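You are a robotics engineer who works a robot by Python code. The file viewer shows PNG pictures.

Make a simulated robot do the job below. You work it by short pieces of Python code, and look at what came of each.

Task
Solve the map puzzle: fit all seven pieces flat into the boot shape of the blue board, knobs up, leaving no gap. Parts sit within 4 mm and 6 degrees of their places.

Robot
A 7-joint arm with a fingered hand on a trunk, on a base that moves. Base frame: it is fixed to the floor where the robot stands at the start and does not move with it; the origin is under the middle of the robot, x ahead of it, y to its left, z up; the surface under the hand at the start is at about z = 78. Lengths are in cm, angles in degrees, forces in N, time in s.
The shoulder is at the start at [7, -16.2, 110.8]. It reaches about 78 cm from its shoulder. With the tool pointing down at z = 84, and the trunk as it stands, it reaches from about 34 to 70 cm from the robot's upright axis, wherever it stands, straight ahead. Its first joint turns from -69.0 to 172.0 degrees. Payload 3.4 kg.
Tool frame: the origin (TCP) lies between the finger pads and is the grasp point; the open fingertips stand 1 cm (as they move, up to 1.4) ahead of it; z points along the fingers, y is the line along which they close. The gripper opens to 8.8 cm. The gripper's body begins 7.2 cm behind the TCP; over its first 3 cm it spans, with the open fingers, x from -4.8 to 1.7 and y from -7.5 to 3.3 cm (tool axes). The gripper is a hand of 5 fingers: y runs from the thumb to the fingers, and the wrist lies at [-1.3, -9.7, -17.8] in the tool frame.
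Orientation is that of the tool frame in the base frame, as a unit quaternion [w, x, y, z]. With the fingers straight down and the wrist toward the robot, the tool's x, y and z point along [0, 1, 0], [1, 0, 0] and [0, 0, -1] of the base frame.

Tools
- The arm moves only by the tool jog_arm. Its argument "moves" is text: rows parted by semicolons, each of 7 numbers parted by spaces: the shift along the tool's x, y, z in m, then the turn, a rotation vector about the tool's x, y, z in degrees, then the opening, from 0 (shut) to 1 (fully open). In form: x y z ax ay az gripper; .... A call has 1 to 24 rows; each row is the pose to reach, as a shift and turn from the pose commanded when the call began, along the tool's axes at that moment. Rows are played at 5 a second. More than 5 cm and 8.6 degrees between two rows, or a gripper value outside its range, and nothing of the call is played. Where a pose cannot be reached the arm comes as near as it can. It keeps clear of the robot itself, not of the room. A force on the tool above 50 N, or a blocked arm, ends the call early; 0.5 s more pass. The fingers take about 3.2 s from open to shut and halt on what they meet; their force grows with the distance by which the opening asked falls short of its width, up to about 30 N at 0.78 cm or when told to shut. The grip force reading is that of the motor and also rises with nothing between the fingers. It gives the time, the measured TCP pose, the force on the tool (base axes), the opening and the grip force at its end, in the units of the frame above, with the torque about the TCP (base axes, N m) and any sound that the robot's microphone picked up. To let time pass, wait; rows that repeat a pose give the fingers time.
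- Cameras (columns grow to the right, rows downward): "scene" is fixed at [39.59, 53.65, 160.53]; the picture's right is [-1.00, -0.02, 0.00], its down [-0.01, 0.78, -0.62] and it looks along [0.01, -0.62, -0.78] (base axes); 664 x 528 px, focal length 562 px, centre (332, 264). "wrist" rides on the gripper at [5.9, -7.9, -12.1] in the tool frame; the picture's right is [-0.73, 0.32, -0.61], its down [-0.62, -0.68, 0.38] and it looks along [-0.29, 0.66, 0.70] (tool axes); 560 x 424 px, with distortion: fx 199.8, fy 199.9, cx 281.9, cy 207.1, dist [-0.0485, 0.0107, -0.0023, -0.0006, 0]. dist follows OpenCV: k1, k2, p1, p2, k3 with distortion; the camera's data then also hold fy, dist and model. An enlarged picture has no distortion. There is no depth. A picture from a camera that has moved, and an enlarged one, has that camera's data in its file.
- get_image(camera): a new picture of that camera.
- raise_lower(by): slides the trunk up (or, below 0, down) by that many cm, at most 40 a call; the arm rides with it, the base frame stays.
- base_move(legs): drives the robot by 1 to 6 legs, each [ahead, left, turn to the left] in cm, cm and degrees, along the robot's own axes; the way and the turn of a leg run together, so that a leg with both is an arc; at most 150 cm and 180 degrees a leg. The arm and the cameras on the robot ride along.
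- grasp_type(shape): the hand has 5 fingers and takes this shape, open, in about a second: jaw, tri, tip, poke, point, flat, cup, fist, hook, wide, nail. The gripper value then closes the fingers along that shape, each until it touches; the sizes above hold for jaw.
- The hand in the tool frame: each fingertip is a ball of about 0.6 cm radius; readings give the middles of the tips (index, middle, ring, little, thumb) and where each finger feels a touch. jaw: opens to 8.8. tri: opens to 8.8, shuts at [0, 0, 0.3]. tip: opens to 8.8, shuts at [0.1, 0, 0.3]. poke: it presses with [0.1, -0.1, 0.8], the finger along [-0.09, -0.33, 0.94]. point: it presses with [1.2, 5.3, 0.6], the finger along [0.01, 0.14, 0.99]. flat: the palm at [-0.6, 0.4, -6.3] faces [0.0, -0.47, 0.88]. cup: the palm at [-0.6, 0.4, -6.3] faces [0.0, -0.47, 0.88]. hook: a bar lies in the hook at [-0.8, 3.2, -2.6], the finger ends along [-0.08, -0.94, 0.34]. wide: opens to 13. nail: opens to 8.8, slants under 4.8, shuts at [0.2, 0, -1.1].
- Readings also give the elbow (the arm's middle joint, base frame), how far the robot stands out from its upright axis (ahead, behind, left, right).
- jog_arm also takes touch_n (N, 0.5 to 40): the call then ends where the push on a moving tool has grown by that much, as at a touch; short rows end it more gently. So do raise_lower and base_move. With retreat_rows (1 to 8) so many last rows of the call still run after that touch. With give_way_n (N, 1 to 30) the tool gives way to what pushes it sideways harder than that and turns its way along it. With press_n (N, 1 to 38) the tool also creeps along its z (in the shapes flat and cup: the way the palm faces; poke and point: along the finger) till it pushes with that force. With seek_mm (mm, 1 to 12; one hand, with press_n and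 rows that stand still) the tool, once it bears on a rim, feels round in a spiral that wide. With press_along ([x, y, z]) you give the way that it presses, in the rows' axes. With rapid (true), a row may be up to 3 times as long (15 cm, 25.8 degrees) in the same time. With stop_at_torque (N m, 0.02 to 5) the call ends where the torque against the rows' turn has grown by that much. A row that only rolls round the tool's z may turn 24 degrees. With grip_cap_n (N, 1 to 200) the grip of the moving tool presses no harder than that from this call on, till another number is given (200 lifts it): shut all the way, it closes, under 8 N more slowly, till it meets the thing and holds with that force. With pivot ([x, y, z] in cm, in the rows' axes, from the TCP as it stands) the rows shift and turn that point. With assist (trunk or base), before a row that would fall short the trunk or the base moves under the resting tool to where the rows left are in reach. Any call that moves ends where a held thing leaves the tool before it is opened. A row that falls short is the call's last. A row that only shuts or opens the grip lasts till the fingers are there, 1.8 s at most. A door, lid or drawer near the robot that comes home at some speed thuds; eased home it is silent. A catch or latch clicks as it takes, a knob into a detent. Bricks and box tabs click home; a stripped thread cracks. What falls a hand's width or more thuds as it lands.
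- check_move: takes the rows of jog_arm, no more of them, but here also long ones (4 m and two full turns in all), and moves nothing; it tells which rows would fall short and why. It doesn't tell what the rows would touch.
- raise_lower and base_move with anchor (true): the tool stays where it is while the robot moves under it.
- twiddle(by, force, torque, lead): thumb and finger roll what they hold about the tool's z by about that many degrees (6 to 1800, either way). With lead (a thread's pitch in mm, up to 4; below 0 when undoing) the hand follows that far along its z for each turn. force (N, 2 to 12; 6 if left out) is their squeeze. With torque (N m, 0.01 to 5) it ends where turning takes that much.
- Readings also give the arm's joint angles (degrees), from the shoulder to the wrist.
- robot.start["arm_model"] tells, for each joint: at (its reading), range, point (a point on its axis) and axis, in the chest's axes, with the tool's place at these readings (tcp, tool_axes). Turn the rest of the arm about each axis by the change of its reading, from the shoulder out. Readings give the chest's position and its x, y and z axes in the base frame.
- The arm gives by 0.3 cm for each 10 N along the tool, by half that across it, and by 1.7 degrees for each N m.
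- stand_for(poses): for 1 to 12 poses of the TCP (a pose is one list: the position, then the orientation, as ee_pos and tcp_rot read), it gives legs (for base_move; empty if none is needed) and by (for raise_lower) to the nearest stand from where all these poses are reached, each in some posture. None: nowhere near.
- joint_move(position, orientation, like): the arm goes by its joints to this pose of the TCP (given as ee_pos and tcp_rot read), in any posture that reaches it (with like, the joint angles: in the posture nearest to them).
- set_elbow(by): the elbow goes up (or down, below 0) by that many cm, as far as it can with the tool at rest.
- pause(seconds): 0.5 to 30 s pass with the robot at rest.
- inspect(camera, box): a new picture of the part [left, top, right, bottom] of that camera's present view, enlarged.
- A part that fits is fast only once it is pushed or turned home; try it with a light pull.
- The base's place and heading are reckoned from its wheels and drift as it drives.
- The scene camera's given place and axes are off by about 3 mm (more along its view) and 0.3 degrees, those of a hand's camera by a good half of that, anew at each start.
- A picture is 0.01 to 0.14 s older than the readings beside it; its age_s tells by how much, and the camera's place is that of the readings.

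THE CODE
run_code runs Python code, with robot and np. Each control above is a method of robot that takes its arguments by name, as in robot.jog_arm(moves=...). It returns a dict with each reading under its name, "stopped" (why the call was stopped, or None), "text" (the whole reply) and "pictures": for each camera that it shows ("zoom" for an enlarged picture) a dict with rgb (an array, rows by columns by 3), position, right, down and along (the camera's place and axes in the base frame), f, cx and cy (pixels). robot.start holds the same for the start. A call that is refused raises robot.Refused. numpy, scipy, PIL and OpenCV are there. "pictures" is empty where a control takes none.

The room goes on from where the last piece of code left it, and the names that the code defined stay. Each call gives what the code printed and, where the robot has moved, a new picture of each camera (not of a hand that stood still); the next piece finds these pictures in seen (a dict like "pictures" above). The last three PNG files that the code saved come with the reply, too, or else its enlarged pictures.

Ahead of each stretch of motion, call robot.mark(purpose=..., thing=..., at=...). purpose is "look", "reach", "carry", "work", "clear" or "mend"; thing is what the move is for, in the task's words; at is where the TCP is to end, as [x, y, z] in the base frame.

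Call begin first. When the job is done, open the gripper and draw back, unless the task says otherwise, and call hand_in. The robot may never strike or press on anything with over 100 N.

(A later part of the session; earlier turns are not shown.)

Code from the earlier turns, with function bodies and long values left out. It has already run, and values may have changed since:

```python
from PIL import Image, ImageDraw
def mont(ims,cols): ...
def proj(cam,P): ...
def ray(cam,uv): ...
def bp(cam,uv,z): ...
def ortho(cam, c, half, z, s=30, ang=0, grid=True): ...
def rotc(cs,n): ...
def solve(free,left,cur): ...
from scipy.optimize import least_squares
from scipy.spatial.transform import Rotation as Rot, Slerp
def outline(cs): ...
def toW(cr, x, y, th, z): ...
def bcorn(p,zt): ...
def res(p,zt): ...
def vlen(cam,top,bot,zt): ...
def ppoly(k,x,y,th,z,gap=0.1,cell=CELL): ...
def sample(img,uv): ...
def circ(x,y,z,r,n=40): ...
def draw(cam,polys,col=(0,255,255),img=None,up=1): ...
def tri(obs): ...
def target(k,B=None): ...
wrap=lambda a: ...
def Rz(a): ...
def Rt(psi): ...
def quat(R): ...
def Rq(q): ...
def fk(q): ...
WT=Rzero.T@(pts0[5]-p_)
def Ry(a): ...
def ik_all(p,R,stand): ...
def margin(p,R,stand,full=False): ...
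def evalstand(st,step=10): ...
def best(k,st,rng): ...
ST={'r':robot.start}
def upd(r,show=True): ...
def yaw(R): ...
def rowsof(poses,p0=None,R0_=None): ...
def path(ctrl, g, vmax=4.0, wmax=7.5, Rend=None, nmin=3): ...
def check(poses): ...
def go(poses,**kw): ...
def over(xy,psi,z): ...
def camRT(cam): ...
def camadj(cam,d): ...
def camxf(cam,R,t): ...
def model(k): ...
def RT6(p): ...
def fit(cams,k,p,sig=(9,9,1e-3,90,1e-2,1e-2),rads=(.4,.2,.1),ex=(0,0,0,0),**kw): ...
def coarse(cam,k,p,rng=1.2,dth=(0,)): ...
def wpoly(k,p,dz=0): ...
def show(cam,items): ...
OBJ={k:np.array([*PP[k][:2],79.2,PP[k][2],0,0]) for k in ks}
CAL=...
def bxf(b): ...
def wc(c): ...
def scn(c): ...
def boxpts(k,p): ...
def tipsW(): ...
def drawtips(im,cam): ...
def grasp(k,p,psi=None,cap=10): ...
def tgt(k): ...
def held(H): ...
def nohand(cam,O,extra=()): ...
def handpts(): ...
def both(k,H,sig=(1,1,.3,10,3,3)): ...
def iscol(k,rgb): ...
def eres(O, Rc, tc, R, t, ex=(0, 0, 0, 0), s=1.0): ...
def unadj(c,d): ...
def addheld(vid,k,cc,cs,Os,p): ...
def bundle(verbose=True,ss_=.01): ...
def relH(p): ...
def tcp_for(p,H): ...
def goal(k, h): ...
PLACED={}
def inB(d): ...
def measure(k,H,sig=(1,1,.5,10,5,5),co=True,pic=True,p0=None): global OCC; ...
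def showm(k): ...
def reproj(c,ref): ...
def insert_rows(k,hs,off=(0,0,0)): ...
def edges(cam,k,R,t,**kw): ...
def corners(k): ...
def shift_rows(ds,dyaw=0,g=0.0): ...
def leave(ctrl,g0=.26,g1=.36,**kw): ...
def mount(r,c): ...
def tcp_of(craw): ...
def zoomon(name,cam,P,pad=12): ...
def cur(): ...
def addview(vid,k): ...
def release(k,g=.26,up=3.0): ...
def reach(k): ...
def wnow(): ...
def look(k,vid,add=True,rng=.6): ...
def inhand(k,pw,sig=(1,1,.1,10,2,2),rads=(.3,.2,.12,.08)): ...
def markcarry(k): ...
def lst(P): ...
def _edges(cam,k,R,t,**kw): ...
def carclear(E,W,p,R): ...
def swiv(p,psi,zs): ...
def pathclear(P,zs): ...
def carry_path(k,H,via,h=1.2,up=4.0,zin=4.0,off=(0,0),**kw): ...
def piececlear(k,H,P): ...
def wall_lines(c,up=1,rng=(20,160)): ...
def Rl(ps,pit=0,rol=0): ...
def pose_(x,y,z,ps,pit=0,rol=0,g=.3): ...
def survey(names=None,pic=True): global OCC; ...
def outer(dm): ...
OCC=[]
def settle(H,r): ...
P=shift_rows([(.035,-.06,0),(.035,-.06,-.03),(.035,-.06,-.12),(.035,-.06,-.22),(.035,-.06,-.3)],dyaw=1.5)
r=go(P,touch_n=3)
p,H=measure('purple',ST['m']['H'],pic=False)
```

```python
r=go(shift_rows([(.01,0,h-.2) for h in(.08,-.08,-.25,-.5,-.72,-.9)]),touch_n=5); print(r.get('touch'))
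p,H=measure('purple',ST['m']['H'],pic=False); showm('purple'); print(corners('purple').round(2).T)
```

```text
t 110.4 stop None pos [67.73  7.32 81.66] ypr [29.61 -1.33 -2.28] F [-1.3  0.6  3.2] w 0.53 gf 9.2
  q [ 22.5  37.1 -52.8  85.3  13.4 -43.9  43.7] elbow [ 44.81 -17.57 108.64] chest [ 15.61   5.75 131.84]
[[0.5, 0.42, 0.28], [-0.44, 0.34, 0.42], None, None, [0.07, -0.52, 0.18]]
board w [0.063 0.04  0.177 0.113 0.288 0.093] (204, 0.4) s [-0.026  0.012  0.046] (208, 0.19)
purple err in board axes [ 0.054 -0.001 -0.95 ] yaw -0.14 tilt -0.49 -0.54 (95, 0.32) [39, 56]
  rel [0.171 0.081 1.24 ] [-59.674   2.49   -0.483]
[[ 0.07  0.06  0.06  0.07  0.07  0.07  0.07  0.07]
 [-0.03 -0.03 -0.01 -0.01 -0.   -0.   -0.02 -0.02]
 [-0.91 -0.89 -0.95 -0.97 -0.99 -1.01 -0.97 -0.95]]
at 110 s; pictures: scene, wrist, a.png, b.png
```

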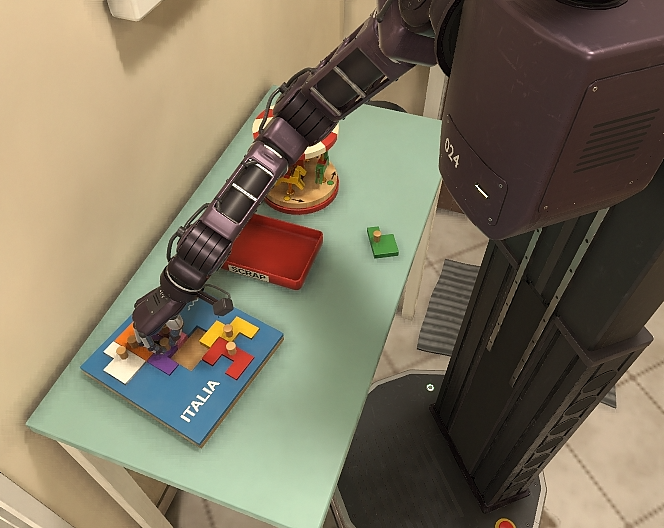

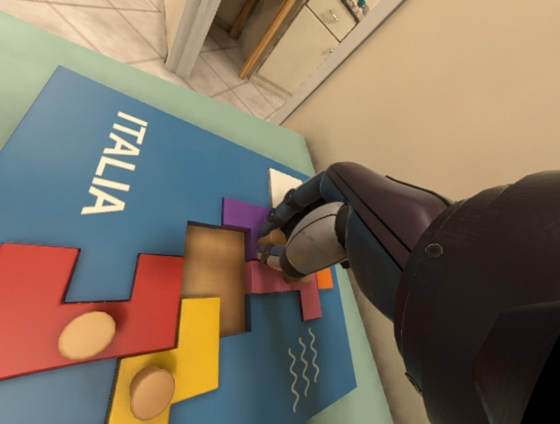

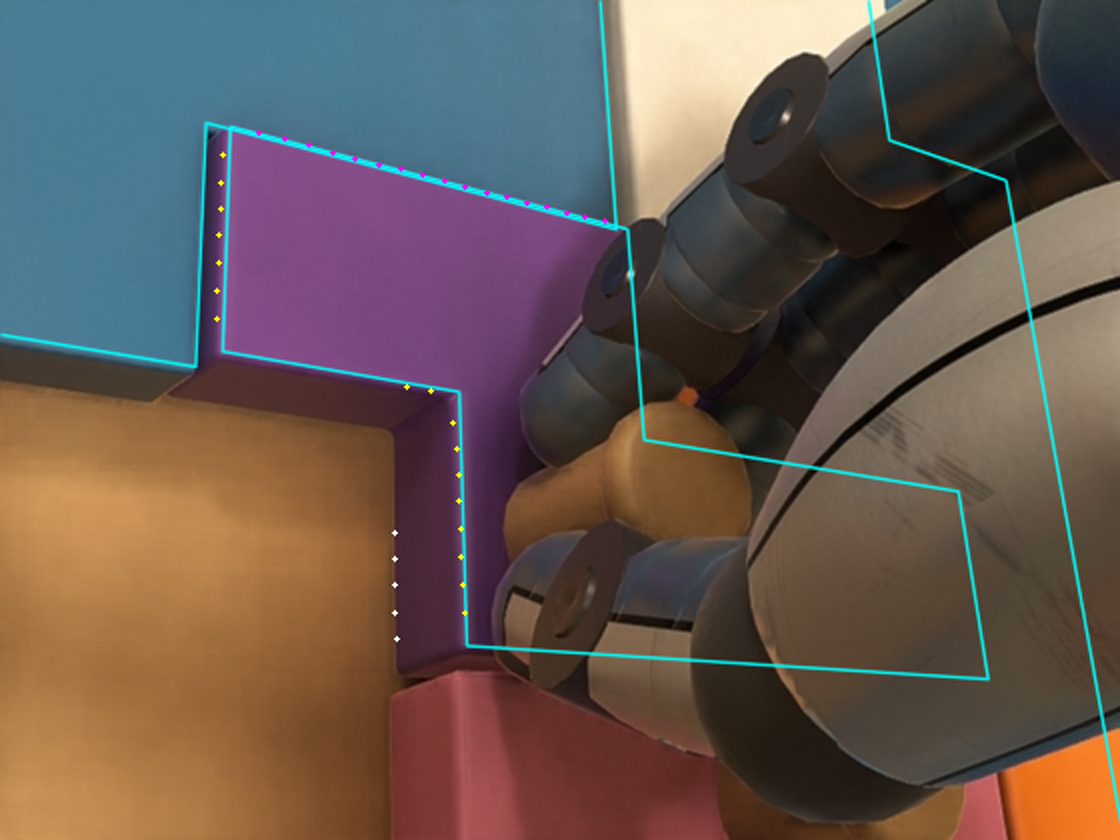

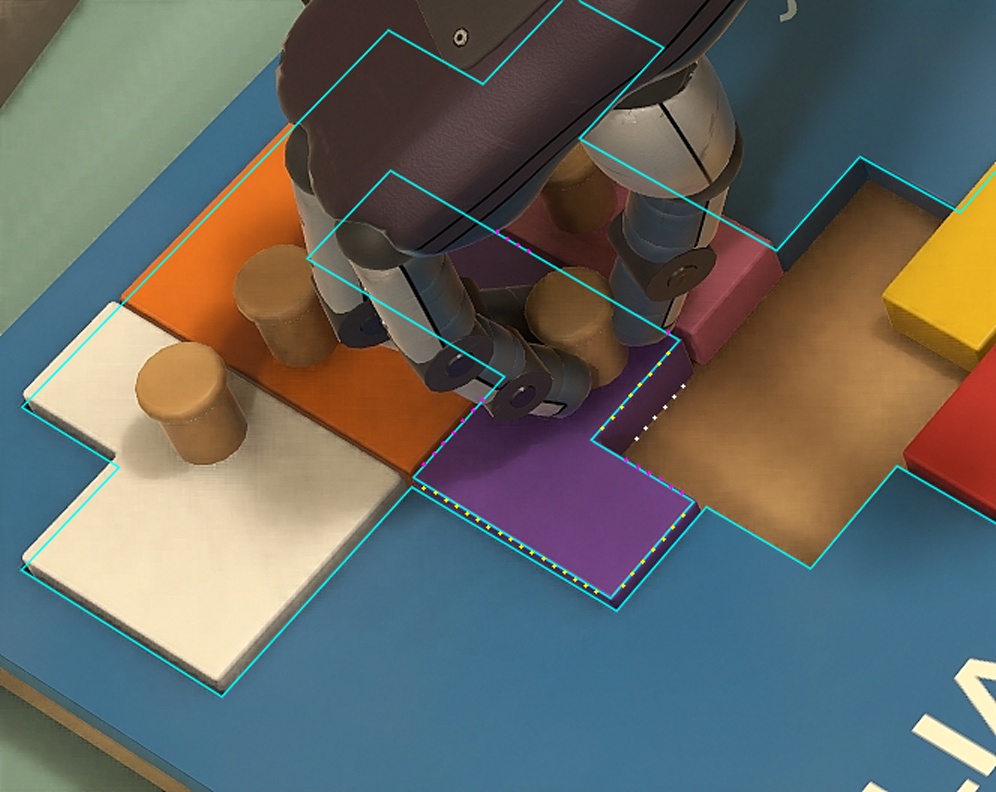

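```python
PLACED['purple']=goal('purple',-.86)
_e4=edges
def edges(cam,k,R,t,**kw):
    global OCC
    if k!='board': return _e4(cam,k,R,t,**kw)
    Rb,tb=RT6(OBJ['board']); old=OCC
    def mv(pp):
        Rp,tp=RT6(pp); return np.r_[R@Rb.T@(tp-tb)+t,Rot.from_matrix(R@Rb.T@Rp).as_euler('ZYX',degrees=True)]
    OCC=[(a,mv(b)) if a in PLACED else (a,b) for a,b in old]
    try: return _e4(cam,k,R,t,**kw)
    finally: OCC=old
r=release('purple',g=.25)
kg=OBJ['green']
for ps in(8,12,4):
    P=path([(64,5,88,27),over(kg+[2,2,0,0,0,0],ps+1,87.5),over(kg,ps,84)],.32)
    tx=robot.check_move(moves=rowsof(P+[pose_(*over(kg,ps,80.4))]))['text']; print(ps,tx[:100])
    if 'every row' in tx: break
assert 'every row' in tx
lst(P); cl=[round(float(carclear(a+b@WT+[0,0,20],a+b@WT,a,b)),1) for a,b,_ in P]; print(cl); assert min(cl)>4
reach('green')
r=go(P)
OCC=[]
p,cc,O=look('green','w12')
Image.fromarray(drawtips(show(cc,[('green',p,O)]),cc)).resize((1120,840)).save('a.png')
survey()
```

```text
t 112.1 stop None pos [67.7   7.34 84.47] ypr [29.61 -1.23 -2.34] F [0.8 0.5 1.1] w 2.41 gf 0.1
  q [ 23.2  39.6 -52.   91.7  15.4 -48.9  43.6] elbow [ 45.25 -18.9  109.42] chest [ 15.62   5.71 131.84]
8 every row is in reach
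fingertips at the last pose, as now bent (base frame): [[34.0, -17.0, 80.1], [
[[66.8, 6.8, 85.2, 29], [64.9, 5.5, 86.1, 28], [61.9, 3.5, 86.9, 26], [58.9, 1.4, 87.4, 24], [55.9, -0.8, 87.6, 22], [52.8, -2.9, 87.8, 20], [49.8, -5.0, 87.8, 18], [46.7, -7.2, 87.7, 16], [43.7, -9.3, 87.5, 15], [40.7, -11.5, 87.2, 13], [37.7, -13.7, 86.7, 11], [34.8, -15.9, 85.8, 9], [33.1, -17.3, 84.8, 8], [32.4, -17.9, 84.0, 8]]
[23.9, 22.7, 20.7, 18.9, 17.2, 15.3, 13.4, 11.9, 10.8, 9.3, 8.4, 8.2, 8.4, 8.5]
t 116.2 stop None pos [ 32.38 -17.78  83.97] ypr [ 8.03 -0.33  0.14] F [0.6 0.4 0.3] w 2.86 gf 0.0
  q [-50.3  68.2 -50.6 120.7 -59.6 -62.5 127.4] elbow [ 29.24 -36.12 121.9 ] chest [ 15.56   5.63 131.89]
w12 green [ 32.655 -17.74   79.025   9.934  -0.009   0.004] [ 0.153 -0.003  0.044 -0.214 -0.009  0.004] (43, 0.14)
board [-0.029  0.017  0.066] (217, 0.23)
yellow [ 0.022 -0.055] yaw -0.06 (81, 0.14)
red [-0.041 -0.024] yaw -0.70 (87, 0.19)
orange [ 0.    -0.049] yaw -0.08 (71, 0.29)
pink [-0.044 -0.005] yaw 0.68 (111, 0.23)
white [ 0.058 -0.059] yaw -0.04 (73, 0.24)
purple [ 0.038 -0.011] yaw -0.66 (122, 0.43)
at 116 s; pictures: scene, wrist, a.png, b.png
```

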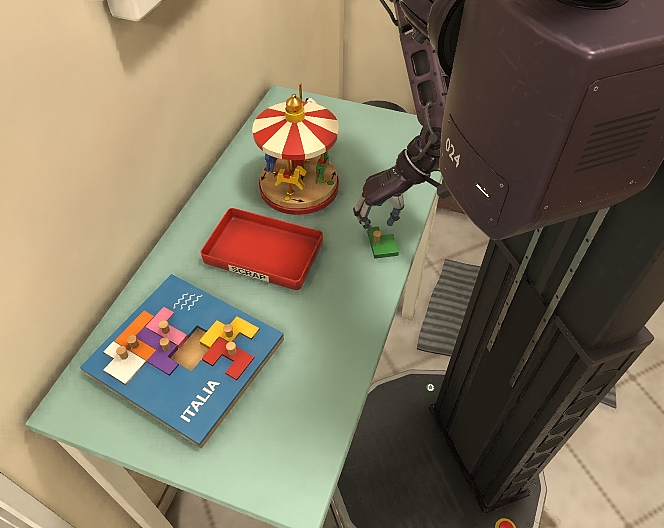

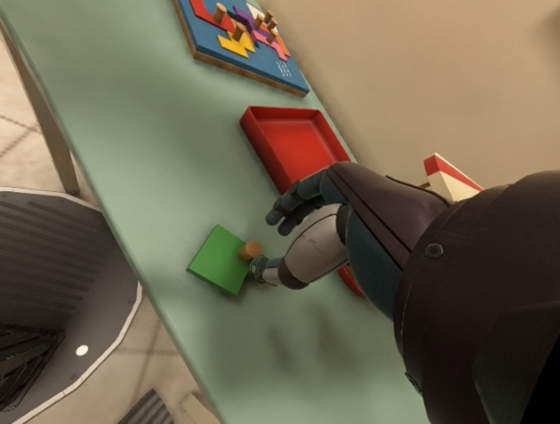

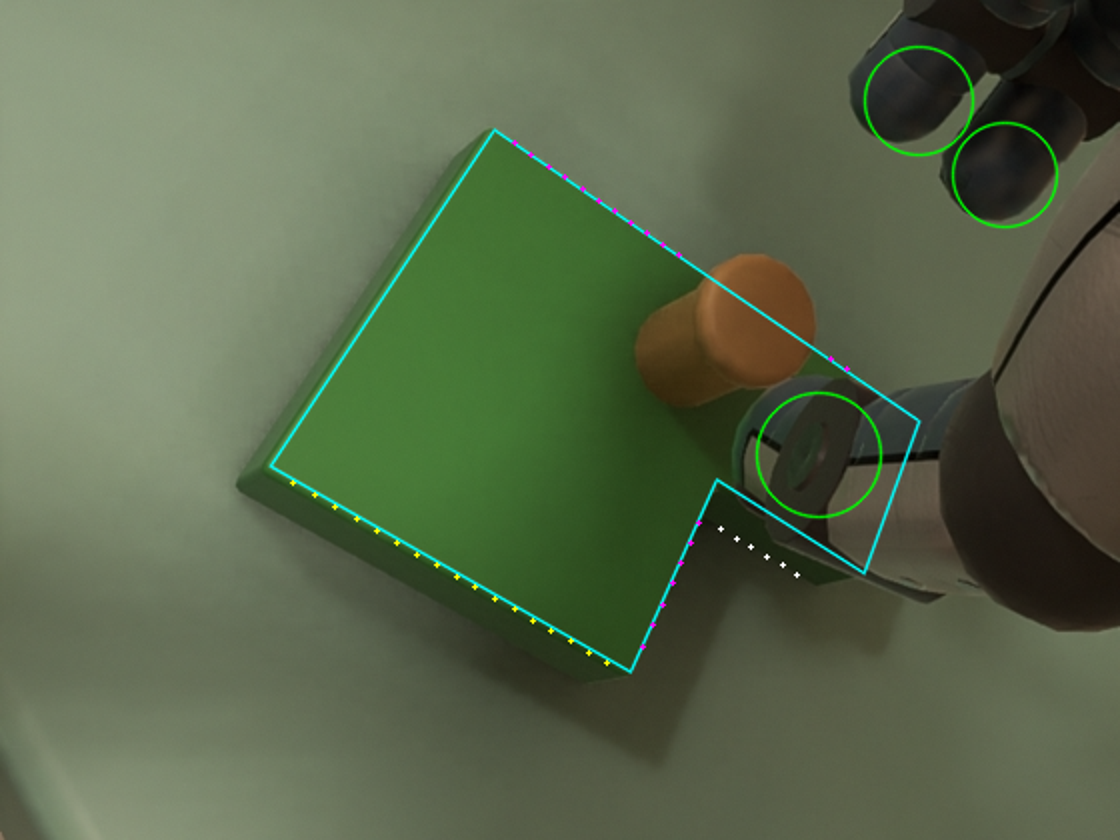

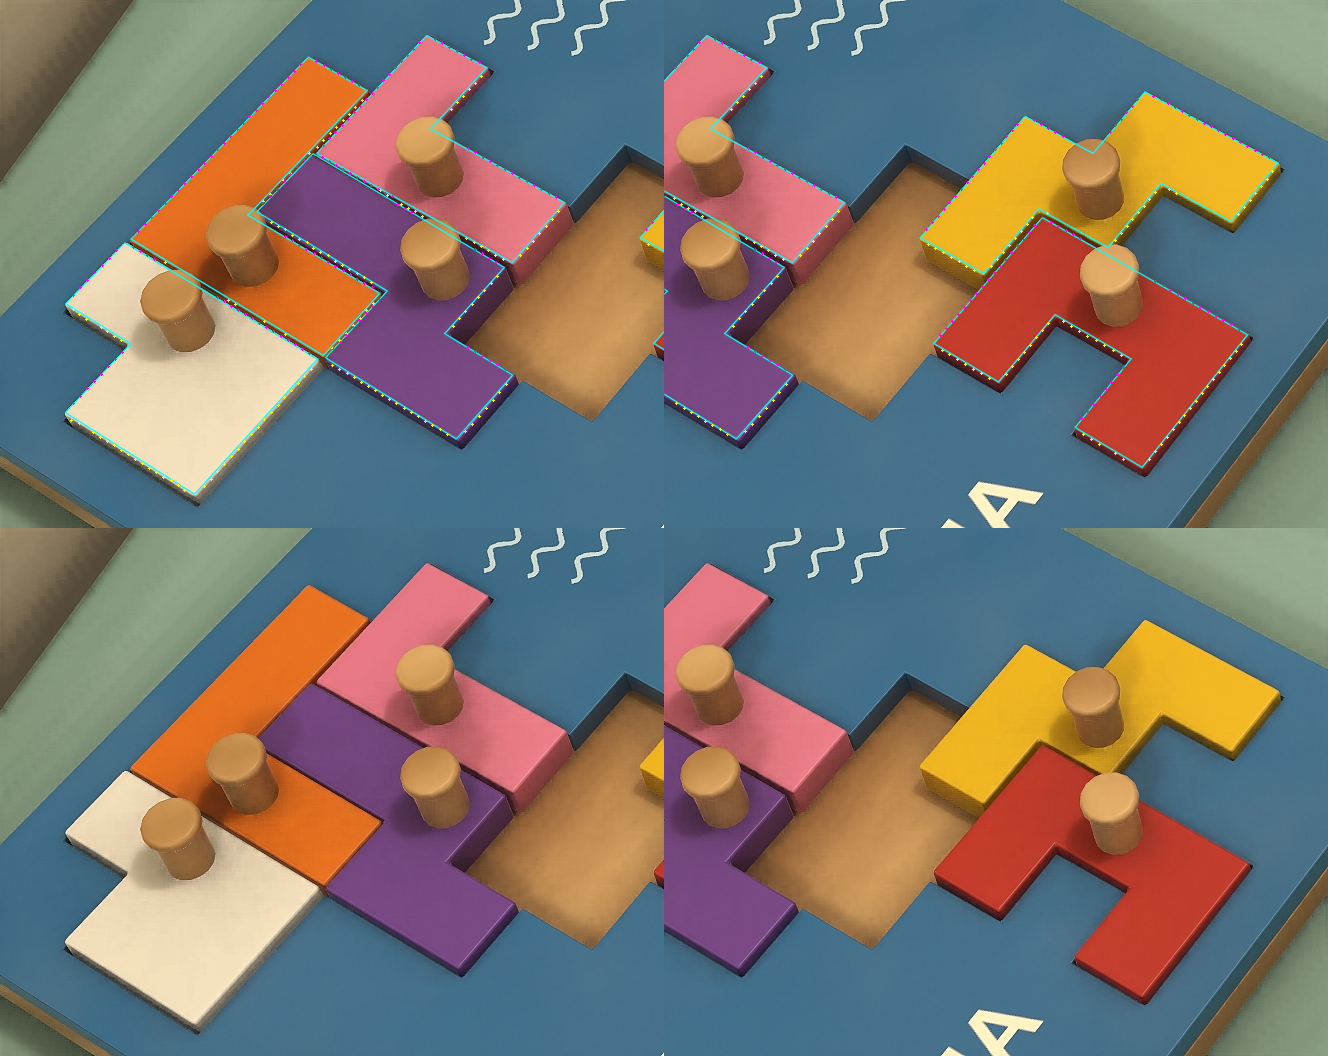

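```python
KN=np.array([.2,.14,0])
r=grasp('green',p)
p3,H=inhand('green',p)
H2=settle(H,r)
P=carry_path('green',H2,[(36,-12,87,.0),(60,4.5,88,.8)],h=1.5,up=4.5,zin=3,off=(-.2,0),vmax=3.5,wmax=7.5); P+=[P[-1]]
check(P); lst(P); piececlear('green',H2,P)
```

```text
t 118.9 stop None pos [ 32.49 -18.03  80.39] ypr [ 7.87  0.17 -0.15] F [0.1 0.  0.1] w 0.18 gf 6.8
  q [-46.6  62.9 -50.4 112.9 -59.4 -57.5 127.2] elbow [ 27.99 -34.95 119.63] chest [ 15.55   5.63 131.89]
[ 0.81  0.79  0.4  -0.79  0.71  0.32 -0.15 -0.86  0.25]
{'mean force': [-0.02, 0.12, 0.43], 'touch': [[0.61, 0.64, 0.43], [-0.38, 0.49, 0.26], None, None, [0.02, -0.51, 0.31]], "joints allow a turn about the tool's z of": [90.0, -90.0]}
inhand green [ 32.647 -17.745  79.066  10.972   1.723   0.297] (76, 0.26) rel [0.215 0.183 1.404] [2.989 1.68  0.346]
17 rows: every row is in reach
fingertips at the last pose, as now bent (base frame): [[65.0, 6.9, 83.6], [64.0, 5.7, 83.7], [62.1, 5.5, 89.0], [61.5, 4.9, 89.5], [63.1, 7.2, 83.7]]
[[32.5, -17.9, 81.6, 8], [32.8, -17.4, 83.7, 8], [34.0, -15.4, 85.8, 8], [36.1, -12.9, 86.5, 7], [38.5, -10.7, 86.9, 4], [41.1, -8.7, 87.1, 0], [43.8, -6.7, 87.3, -4], [46.5, -4.8, 87.4, -7], [49.2, -2.9, 87.5, -11], [51.9, -1.0, 87.6, -15], [54.7, 0.8, 87.7, -20], [57.4, 2.7, 87.8, -24], [60.2, 4.5, 87.7, -28], [62.9, 6.1, 87.1, -34], [63.9, 6.6, 85.3, -36], [63.9, 6.7, 84.2, -36], [63.9, 6.7, 84.2, -36]]
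carousel, low z, wall [(9.9, 78.9, 36.6), (10.1, 81.0, 36.5), (10.8, 83.2, 36.0), (11.7, 83.9, 34.9), (12.5, 84.2, 33.4), (13.6, 84.5, 31.7), (14.9, 84.7, 29.9), (16.6, 84.8, 28.2), (18.4, 84.9, 26.4), (20.5, 85.0, 24.6), (22.7, 85.1, 22.8), (25.1, 85.2, 21.0), (27.6, 85.1, 18.8), (30.0, 84.5, 16.4), (30.8, 82.7, 15.5), (30.9, 81.6, 15.5), (30.9, 81.6, 15.5)]
at 119 s; pictures: scene, wrist, a.png
```

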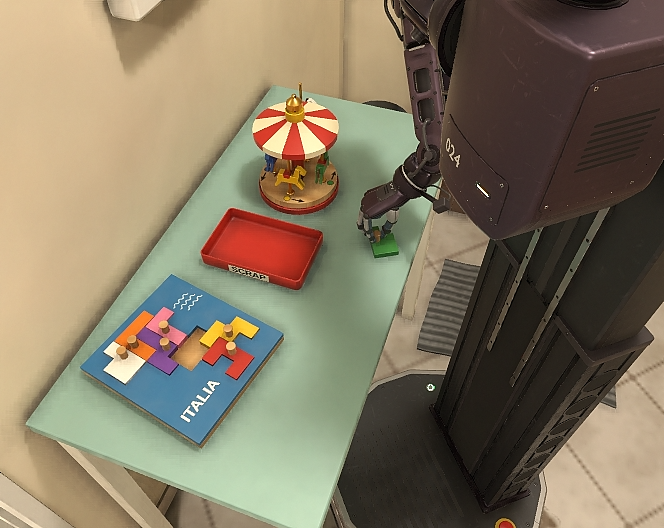

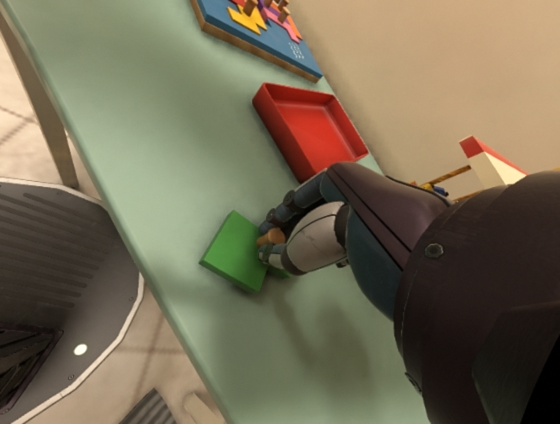

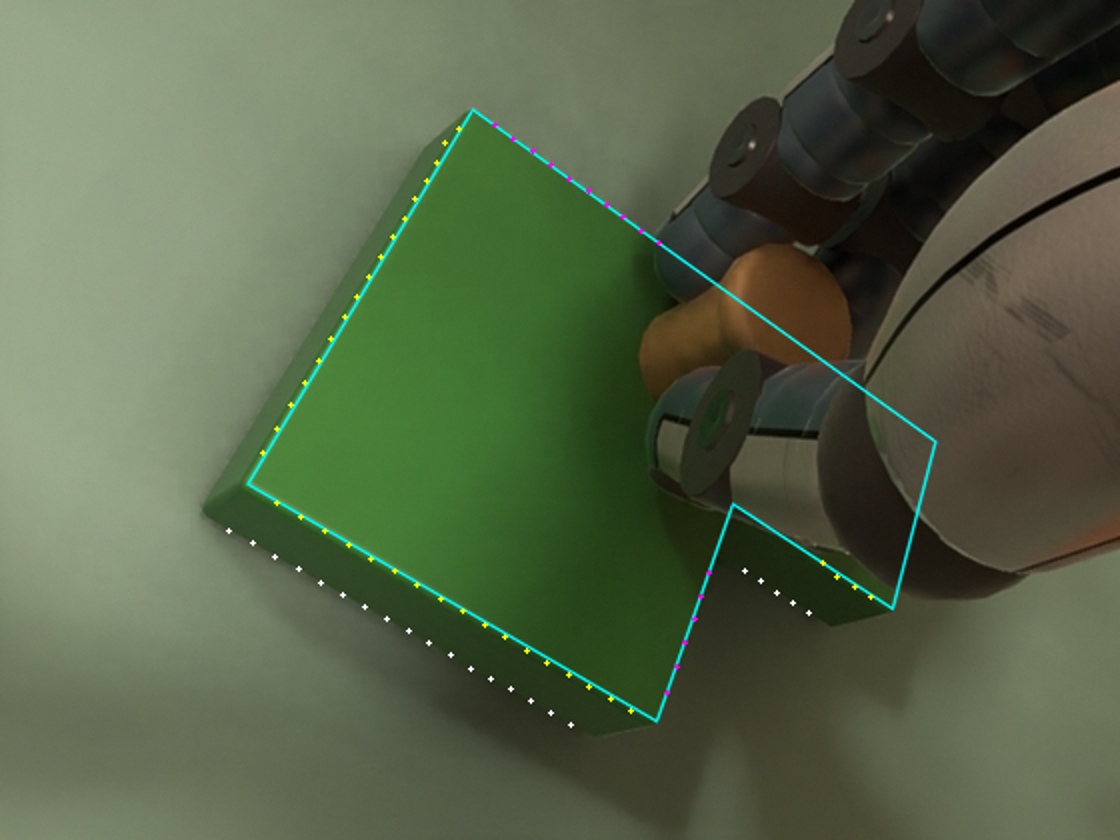

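```python
markcarry('green')
r=go(P); print(np.array(r['fingertips'])[[0,1,4]].ravel(),r.get('touch'))
p,H=measure('green',H2,pic=False); p,H=measure('green',H,pic=False); showm('green'); print(corners('green').round(2).T)
m=ST['m']; Image.fromarray(show(m['raw'][1],[('board',m['pb'],m['raw'][2][1])])).resize((1120,840)).save('c.png')
```

```text
t 123.4 stop None pos [64.03  6.61 83.93] ypr [-35.84  -1.43  -0.22] F [ 0.2 -0.1 -0.2] w 0.07 gf 7.2
  q [  5.6  -6.6  -6.5  89.7 -40.7 -79.1  65.3] elbow [ 31.87  -0.64 101.51] chest [ 15.6    5.75 131.92]
[ 0.86  0.76  0.42 -0.79  0.71  0.32  0.05 -0.87  0.31] [[0.61, 0.49, 0.38], [-0.41, 0.49, 0.35], None, None, [0.12, -0.5, 0.28]]
board w [ 0.089 -0.006  0.03   0.043  0.007 -0.074] (132, 0.14) s [-0.029  0.023  0.079] (186, 0.16)
green err in board axes [-0.308  0.12   1.301] yaw -0.39 tilt 1.09 -1.33 (142, 0.27) [60, 82]
  rel [0.242 0.158 1.41 ] [ 5.48   2.582 -1.029]
board w [ 0.086 -0.012  0.03   0.02   0.002 -0.074] (123, 0.1) s [-0.03   0.027  0.093] (181, 0.15)
green err in board axes [-0.309  0.119  1.303] yaw -0.43 tilt 1.04 -1.35 (142, 0.25) [59, 83]
  rel [0.238 0.155 1.409] [ 5.418  2.536 -1.051]
[[-0.31 -0.36 -0.36 -0.34 -0.34 -0.31]
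 [ 0.08  0.08  0.1   0.1   0.12  0.12]
 [ 1.2   1.37  1.41  1.35  1.39  1.28]]
at 123 s; pictures: scene, wrist, a.png, b.png, c.png
```

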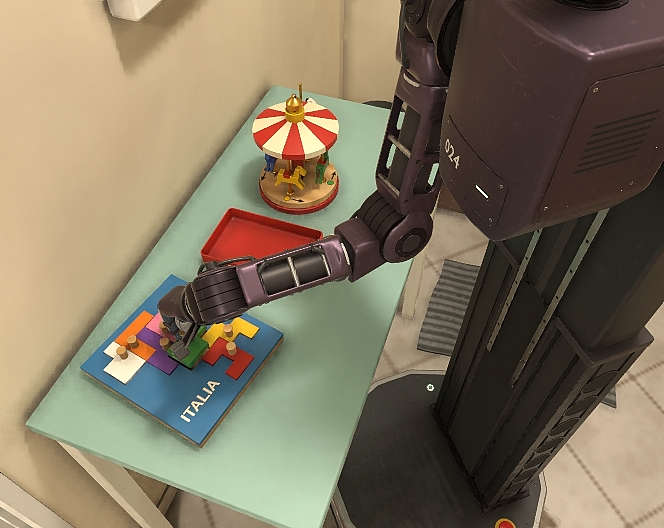

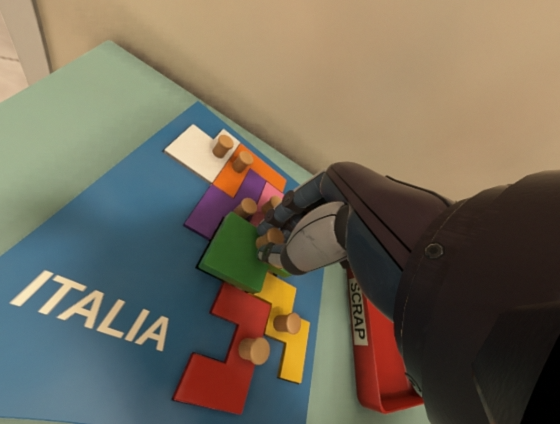

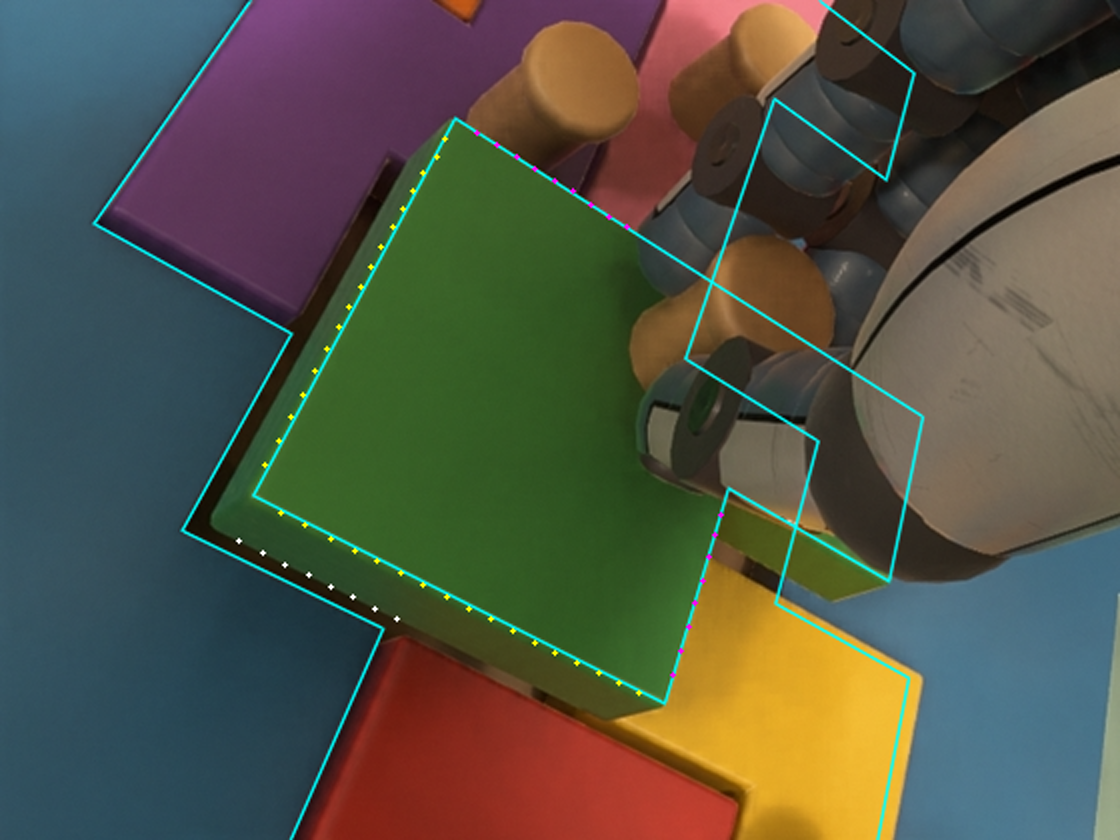

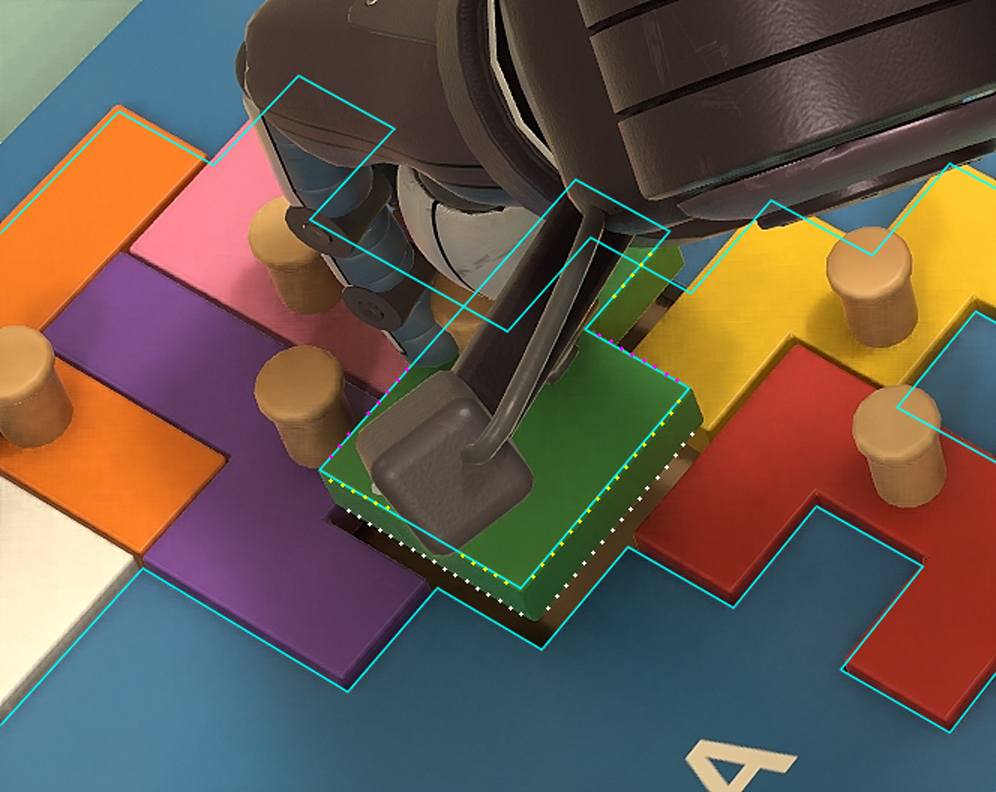

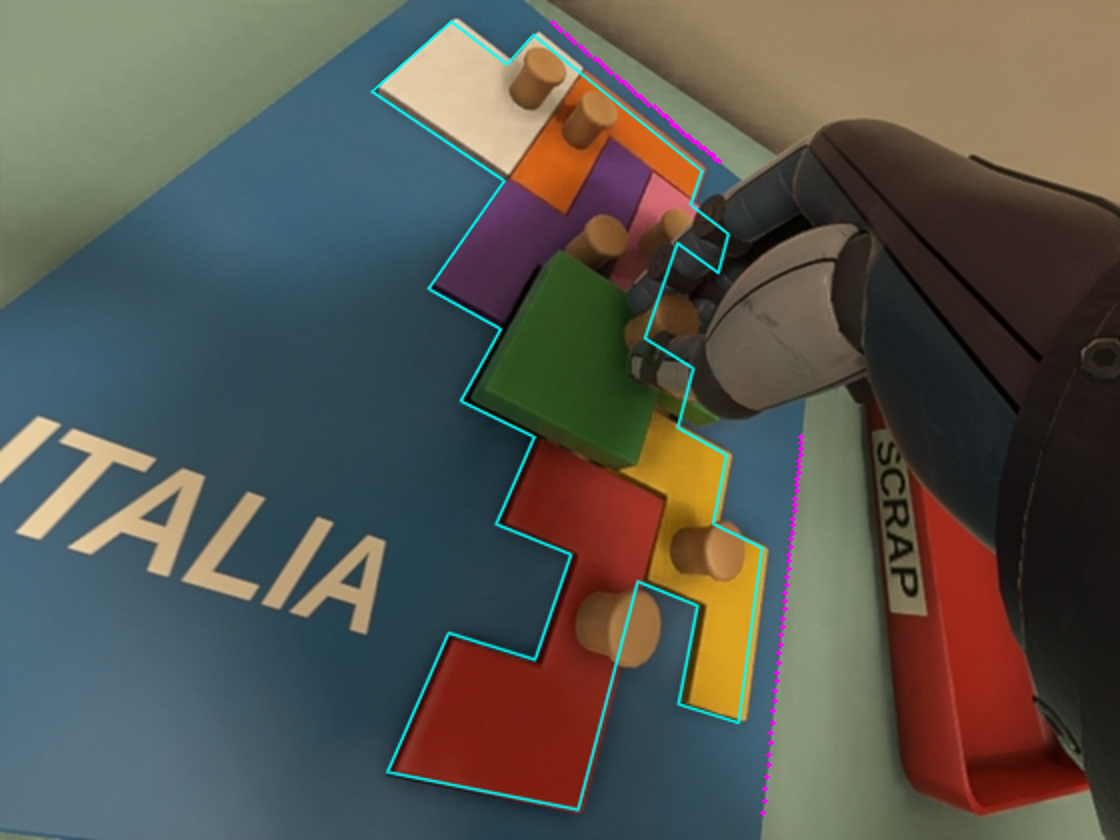

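```python
def register(cams,sig):
    c0=goal('green',0)[:3]; x=np.zeros(6); sig=np.array(sig)
    def X(x): R=Rot.from_euler('ZYX',x[3:],degrees=True).as_matrix(); return R,c0-R@c0+x[:3]
    objs=dict(PLACED,board=OBJ['board'])
    for rad in(.15,.1,.08):
        cs=[camxf(c,*X(x)) for c in cams]
        obs=[(camRT(c0_),k,edges(c,k,*RT6(pp),rad_cm=rad,bottom=False)) for c0_,c in zip(cams,cs) for k,pp in objs.items()]
        obs=[(cr,k,nohand(None,O) if cams[0]['rgb'].shape[1]==560 else O) for cr,k,O in obs]
        def f(x):
            R,t=X(x); e=np.concatenate([eres(O,R@cr[0],R@cr[1]+t,*RT6(objs[k]),CAL['exb' if k=='board' else 'ex']) for cr,k,O in obs if len(O)])
            return np.r_[np.sign(e)*.6*np.sqrt(np.log1p((e/.6)**2)),x/sig]
        s=least_squares(f,x,x_scale=np.minimum(sig,.1)); x=s.x
    print('reg',x,len(s.fun),np.std(s.fun).round(2)); return X(x)
def refine(k):
    m=ST['m']; cw,cw2,_=m['raw']; X=m['X']
    Y=register([camxf(cw,*X),camxf(cw2,*X)],(.3,.3,.2,.3,.1,.1)); X=(Y[0]@X[0],Y[0]@X[1]+Y[1])
    Ys=register([m['cs']],(.3,.3,.001,.05,.001,.001))
    m['X']=X; m['cw']=camxf(cw,*X); m['cs']=camxf(m['cs'],*Ys)
    p,Os,q=fit([m['cw'],m['cs']],k,m['p'],sig=(1,1,.5,10,5,5),rads=(.15,.1,.08),ex=CAL['ex']); m['p']=p; m['Os']=Os
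    g=goal(k,0); print('refined',inB(p[:3]-g[:3]),p[3:]-g[3:],q); return p
p=refine('green')
P=insert_rows('green',[.9,.58,.52,.52]); c_=check(P); assert 'every row' in c_['text']
r=go(P); print(np.array(r['fingertips'])[[0,1,4]].ravel())
p,H=measure('green',ST['m']['H'],pic=False); p=refine('green'); showm('green'); print(corners('green').round(2).T)
```

```text
reg [-0.005 -0.004 -0.014 -0.082  0.016 -0.017] 411 0.28
reg [ 0.003  0.002 -0.     0.017  0.     0.   ] 328 0.29
refined [-0.308  0.121  1.297] [-0.409  1.08  -1.332] (142, 0.25)
4 rows: every row is in reach
fingertips at the last pose, as now bent (base frame): [[65.2, 6.8, 82.9], [64.2, 5.4, 82.9], [62.3, 4.9, 88.7], [61.6, 4.3, 89.1], [63.4, 7.0, 82.9]]
t 124.7 stop None pos [64.08  6.35 83.33] ypr [-35.77  -2.37   1.1 ] F [0.1 0.3 0.7] w 0.07 gf 8.7
  q [  5.4  -1.9 -11.4  88.7 -37.4 -79.3  71.3] elbow [ 32.82  -2.94 101.46] chest [ 15.6    5.82 131.97]
[ 0.9   0.8   0.3  -0.79  0.71  0.32  0.05 -0.87  0.31]
board w [ 0.23   0.005  0.102 -0.013  0.02  -0.009] (125, 0.2) s [-0.029  0.026  0.084] (190, 0.15)
green err in board axes [-0.074 -0.126  0.478] yaw -1.99 tilt -0.05 -0.22 (120, 0.2) [43, 77]
  rel [0.251 0.154 1.42 ] [ 3.843  2.331 -1.215]
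reg [-0.008 -0.007 -0.017 -0.106  0.016 -0.044] 416 0.3
reg [ 0.006  0.003 -0.     0.016  0.     0.   ] 309 0.29
refined [-0.083 -0.119  0.484] [-2.064  0.089 -0.249] (120, 0.21)
[[ 0.04 -0.21 -0.21 -0.12 -0.12  0.04]
 [-0.17 -0.16 -0.08 -0.08  0.    0.  ]
 [ 0.47  0.5   0.5   0.49  0.49  0.47]]
at 125 s; pictures: scene, wrist, a.png, b.png
```

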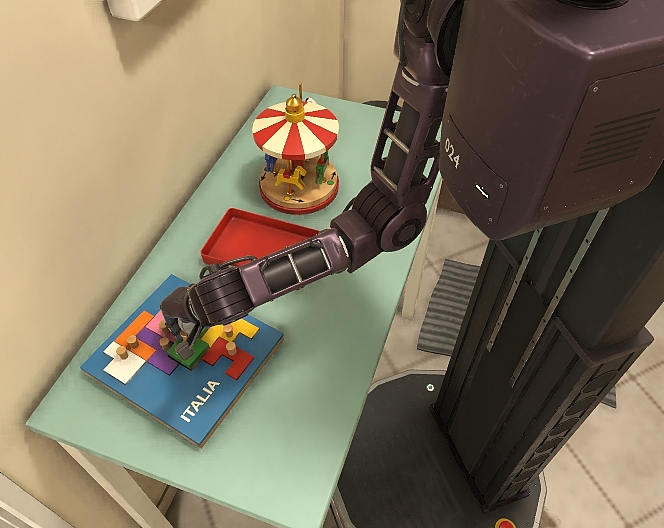

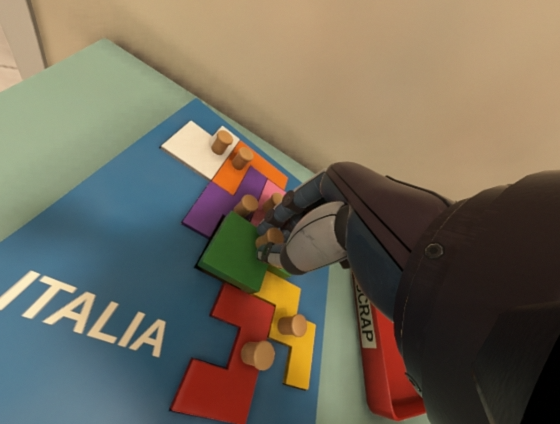

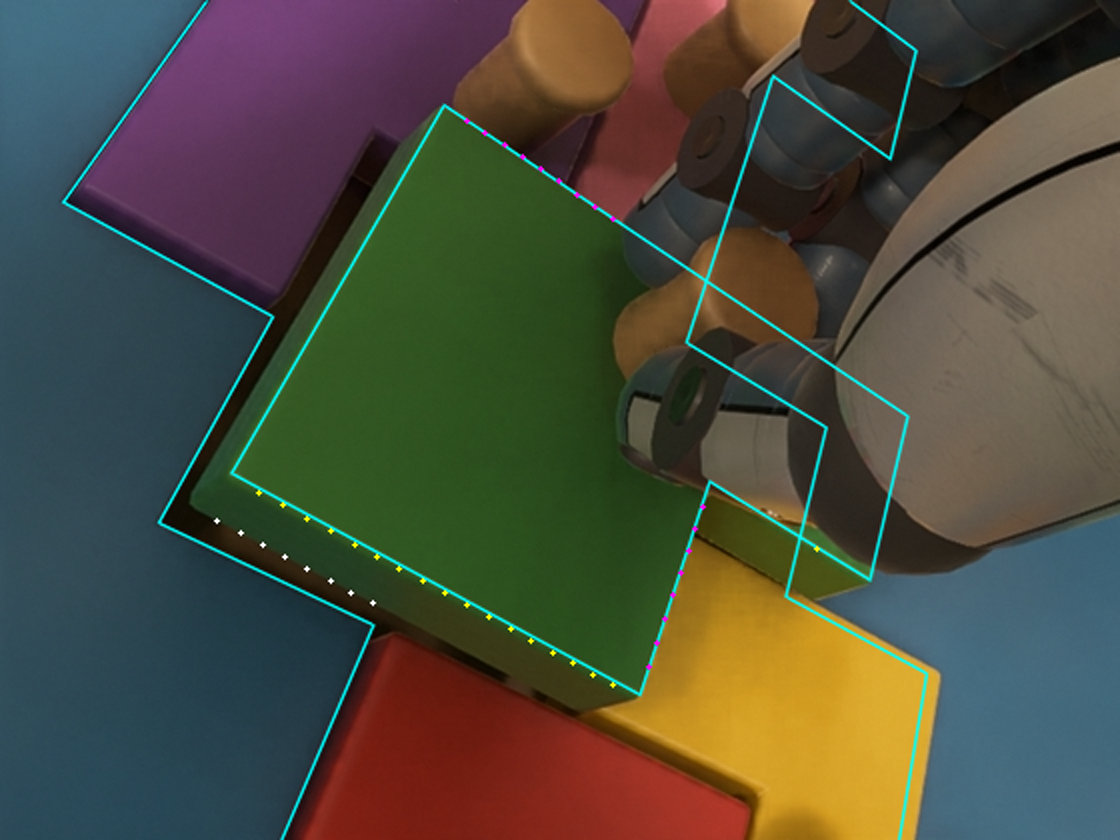

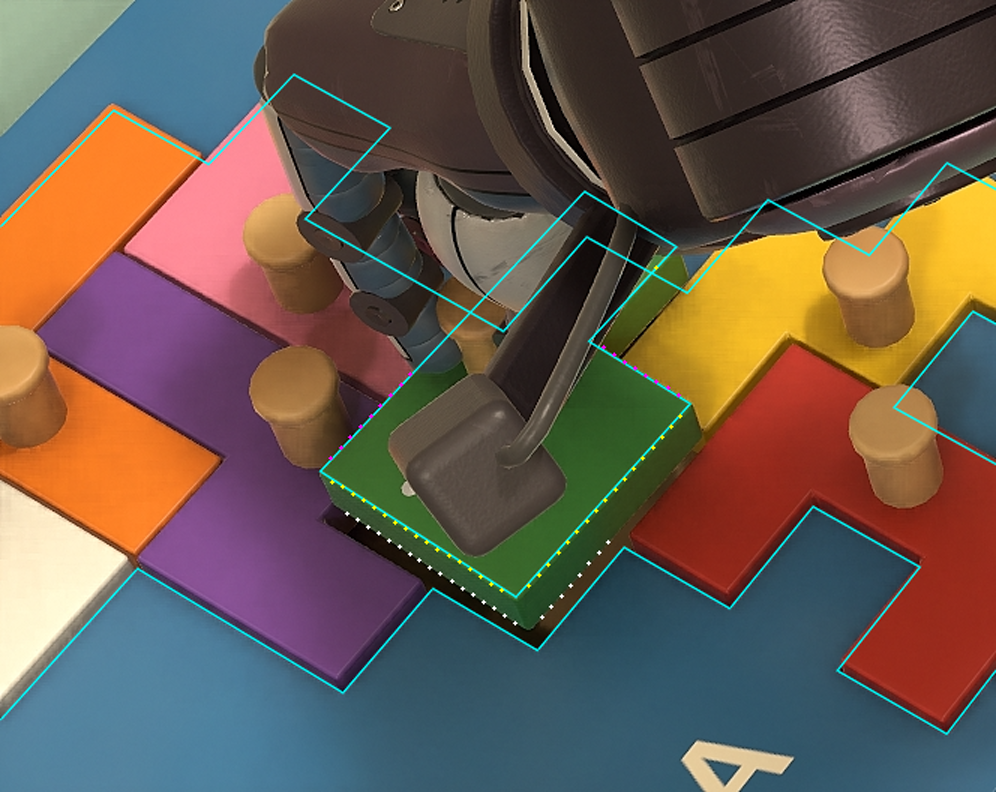

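```python
def nudge(k,d,dyaw,dzs):
    t,R=cur(); X=ST['m']['X']; c=X[0].T@(ST['m']['p'][:3]-X[1])
    return [(c+Rz(dyaw)@(t-c)+Rz(OBJ['board'][3])@np.array([d[0],d[1],z]),Rz(dyaw)@R,0.0) for z in dzs]
r=go(nudge('green',(.085,.09),1.9,[-.02,-.06,-.06]),touch_n=3); print(np.array(r['fingertips'])[[0,1,4]].ravel())
p,H=measure('green',H,pic=False); p=refine('green'); showm('green'); print(corners('green').round(2).T)
```

```text
t 125.5 stop None pos [64.25  6.47 83.24] ypr [-33.92  -2.29   1.12] F [ 0.2  0.  -0.6] w 0.1 gf 8.7
  q [  5.3  -1.3 -11.6  88.8 -36.4 -78.3  70. ] elbow [ 32.73  -3.35 101.53] chest [ 15.59   5.82 131.97]
[ 0.87  0.81  0.54 -0.64  0.68  0.35  0.1  -0.81  0.36]
board w [ 0.119 -0.056  0.142  0.026  0.032 -0.023] (120, 0.25) s [-0.028  0.025  0.079] (195, 0.23)
green err in board axes [0.015 0.064 0.442] yaw -2.58 tilt 0.60 -0.12 (121, 0.23) [50, 71]
  rel [0.274 0.144 1.383] [ 1.538  2.951 -1.204]
reg [0.002 0.017 0.009 0.02  0.038 0.029] 407 0.33
reg [ 0.005  0.004 -0.     0.012  0.     0.   ] 314 0.3
refined [0.012 0.077 0.449] [-2.501  0.619 -0.028] (123, 0.24)
[[ 0.15 -0.15 -0.15 -0.05 -0.05  0.16]
 [ 0.02  0.03  0.13  0.13  0.23  0.23]
 [ 0.44  0.44  0.46  0.46  0.49  0.49]]
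at 126 s; pictures: scene, wrist, a.png, b.png
```

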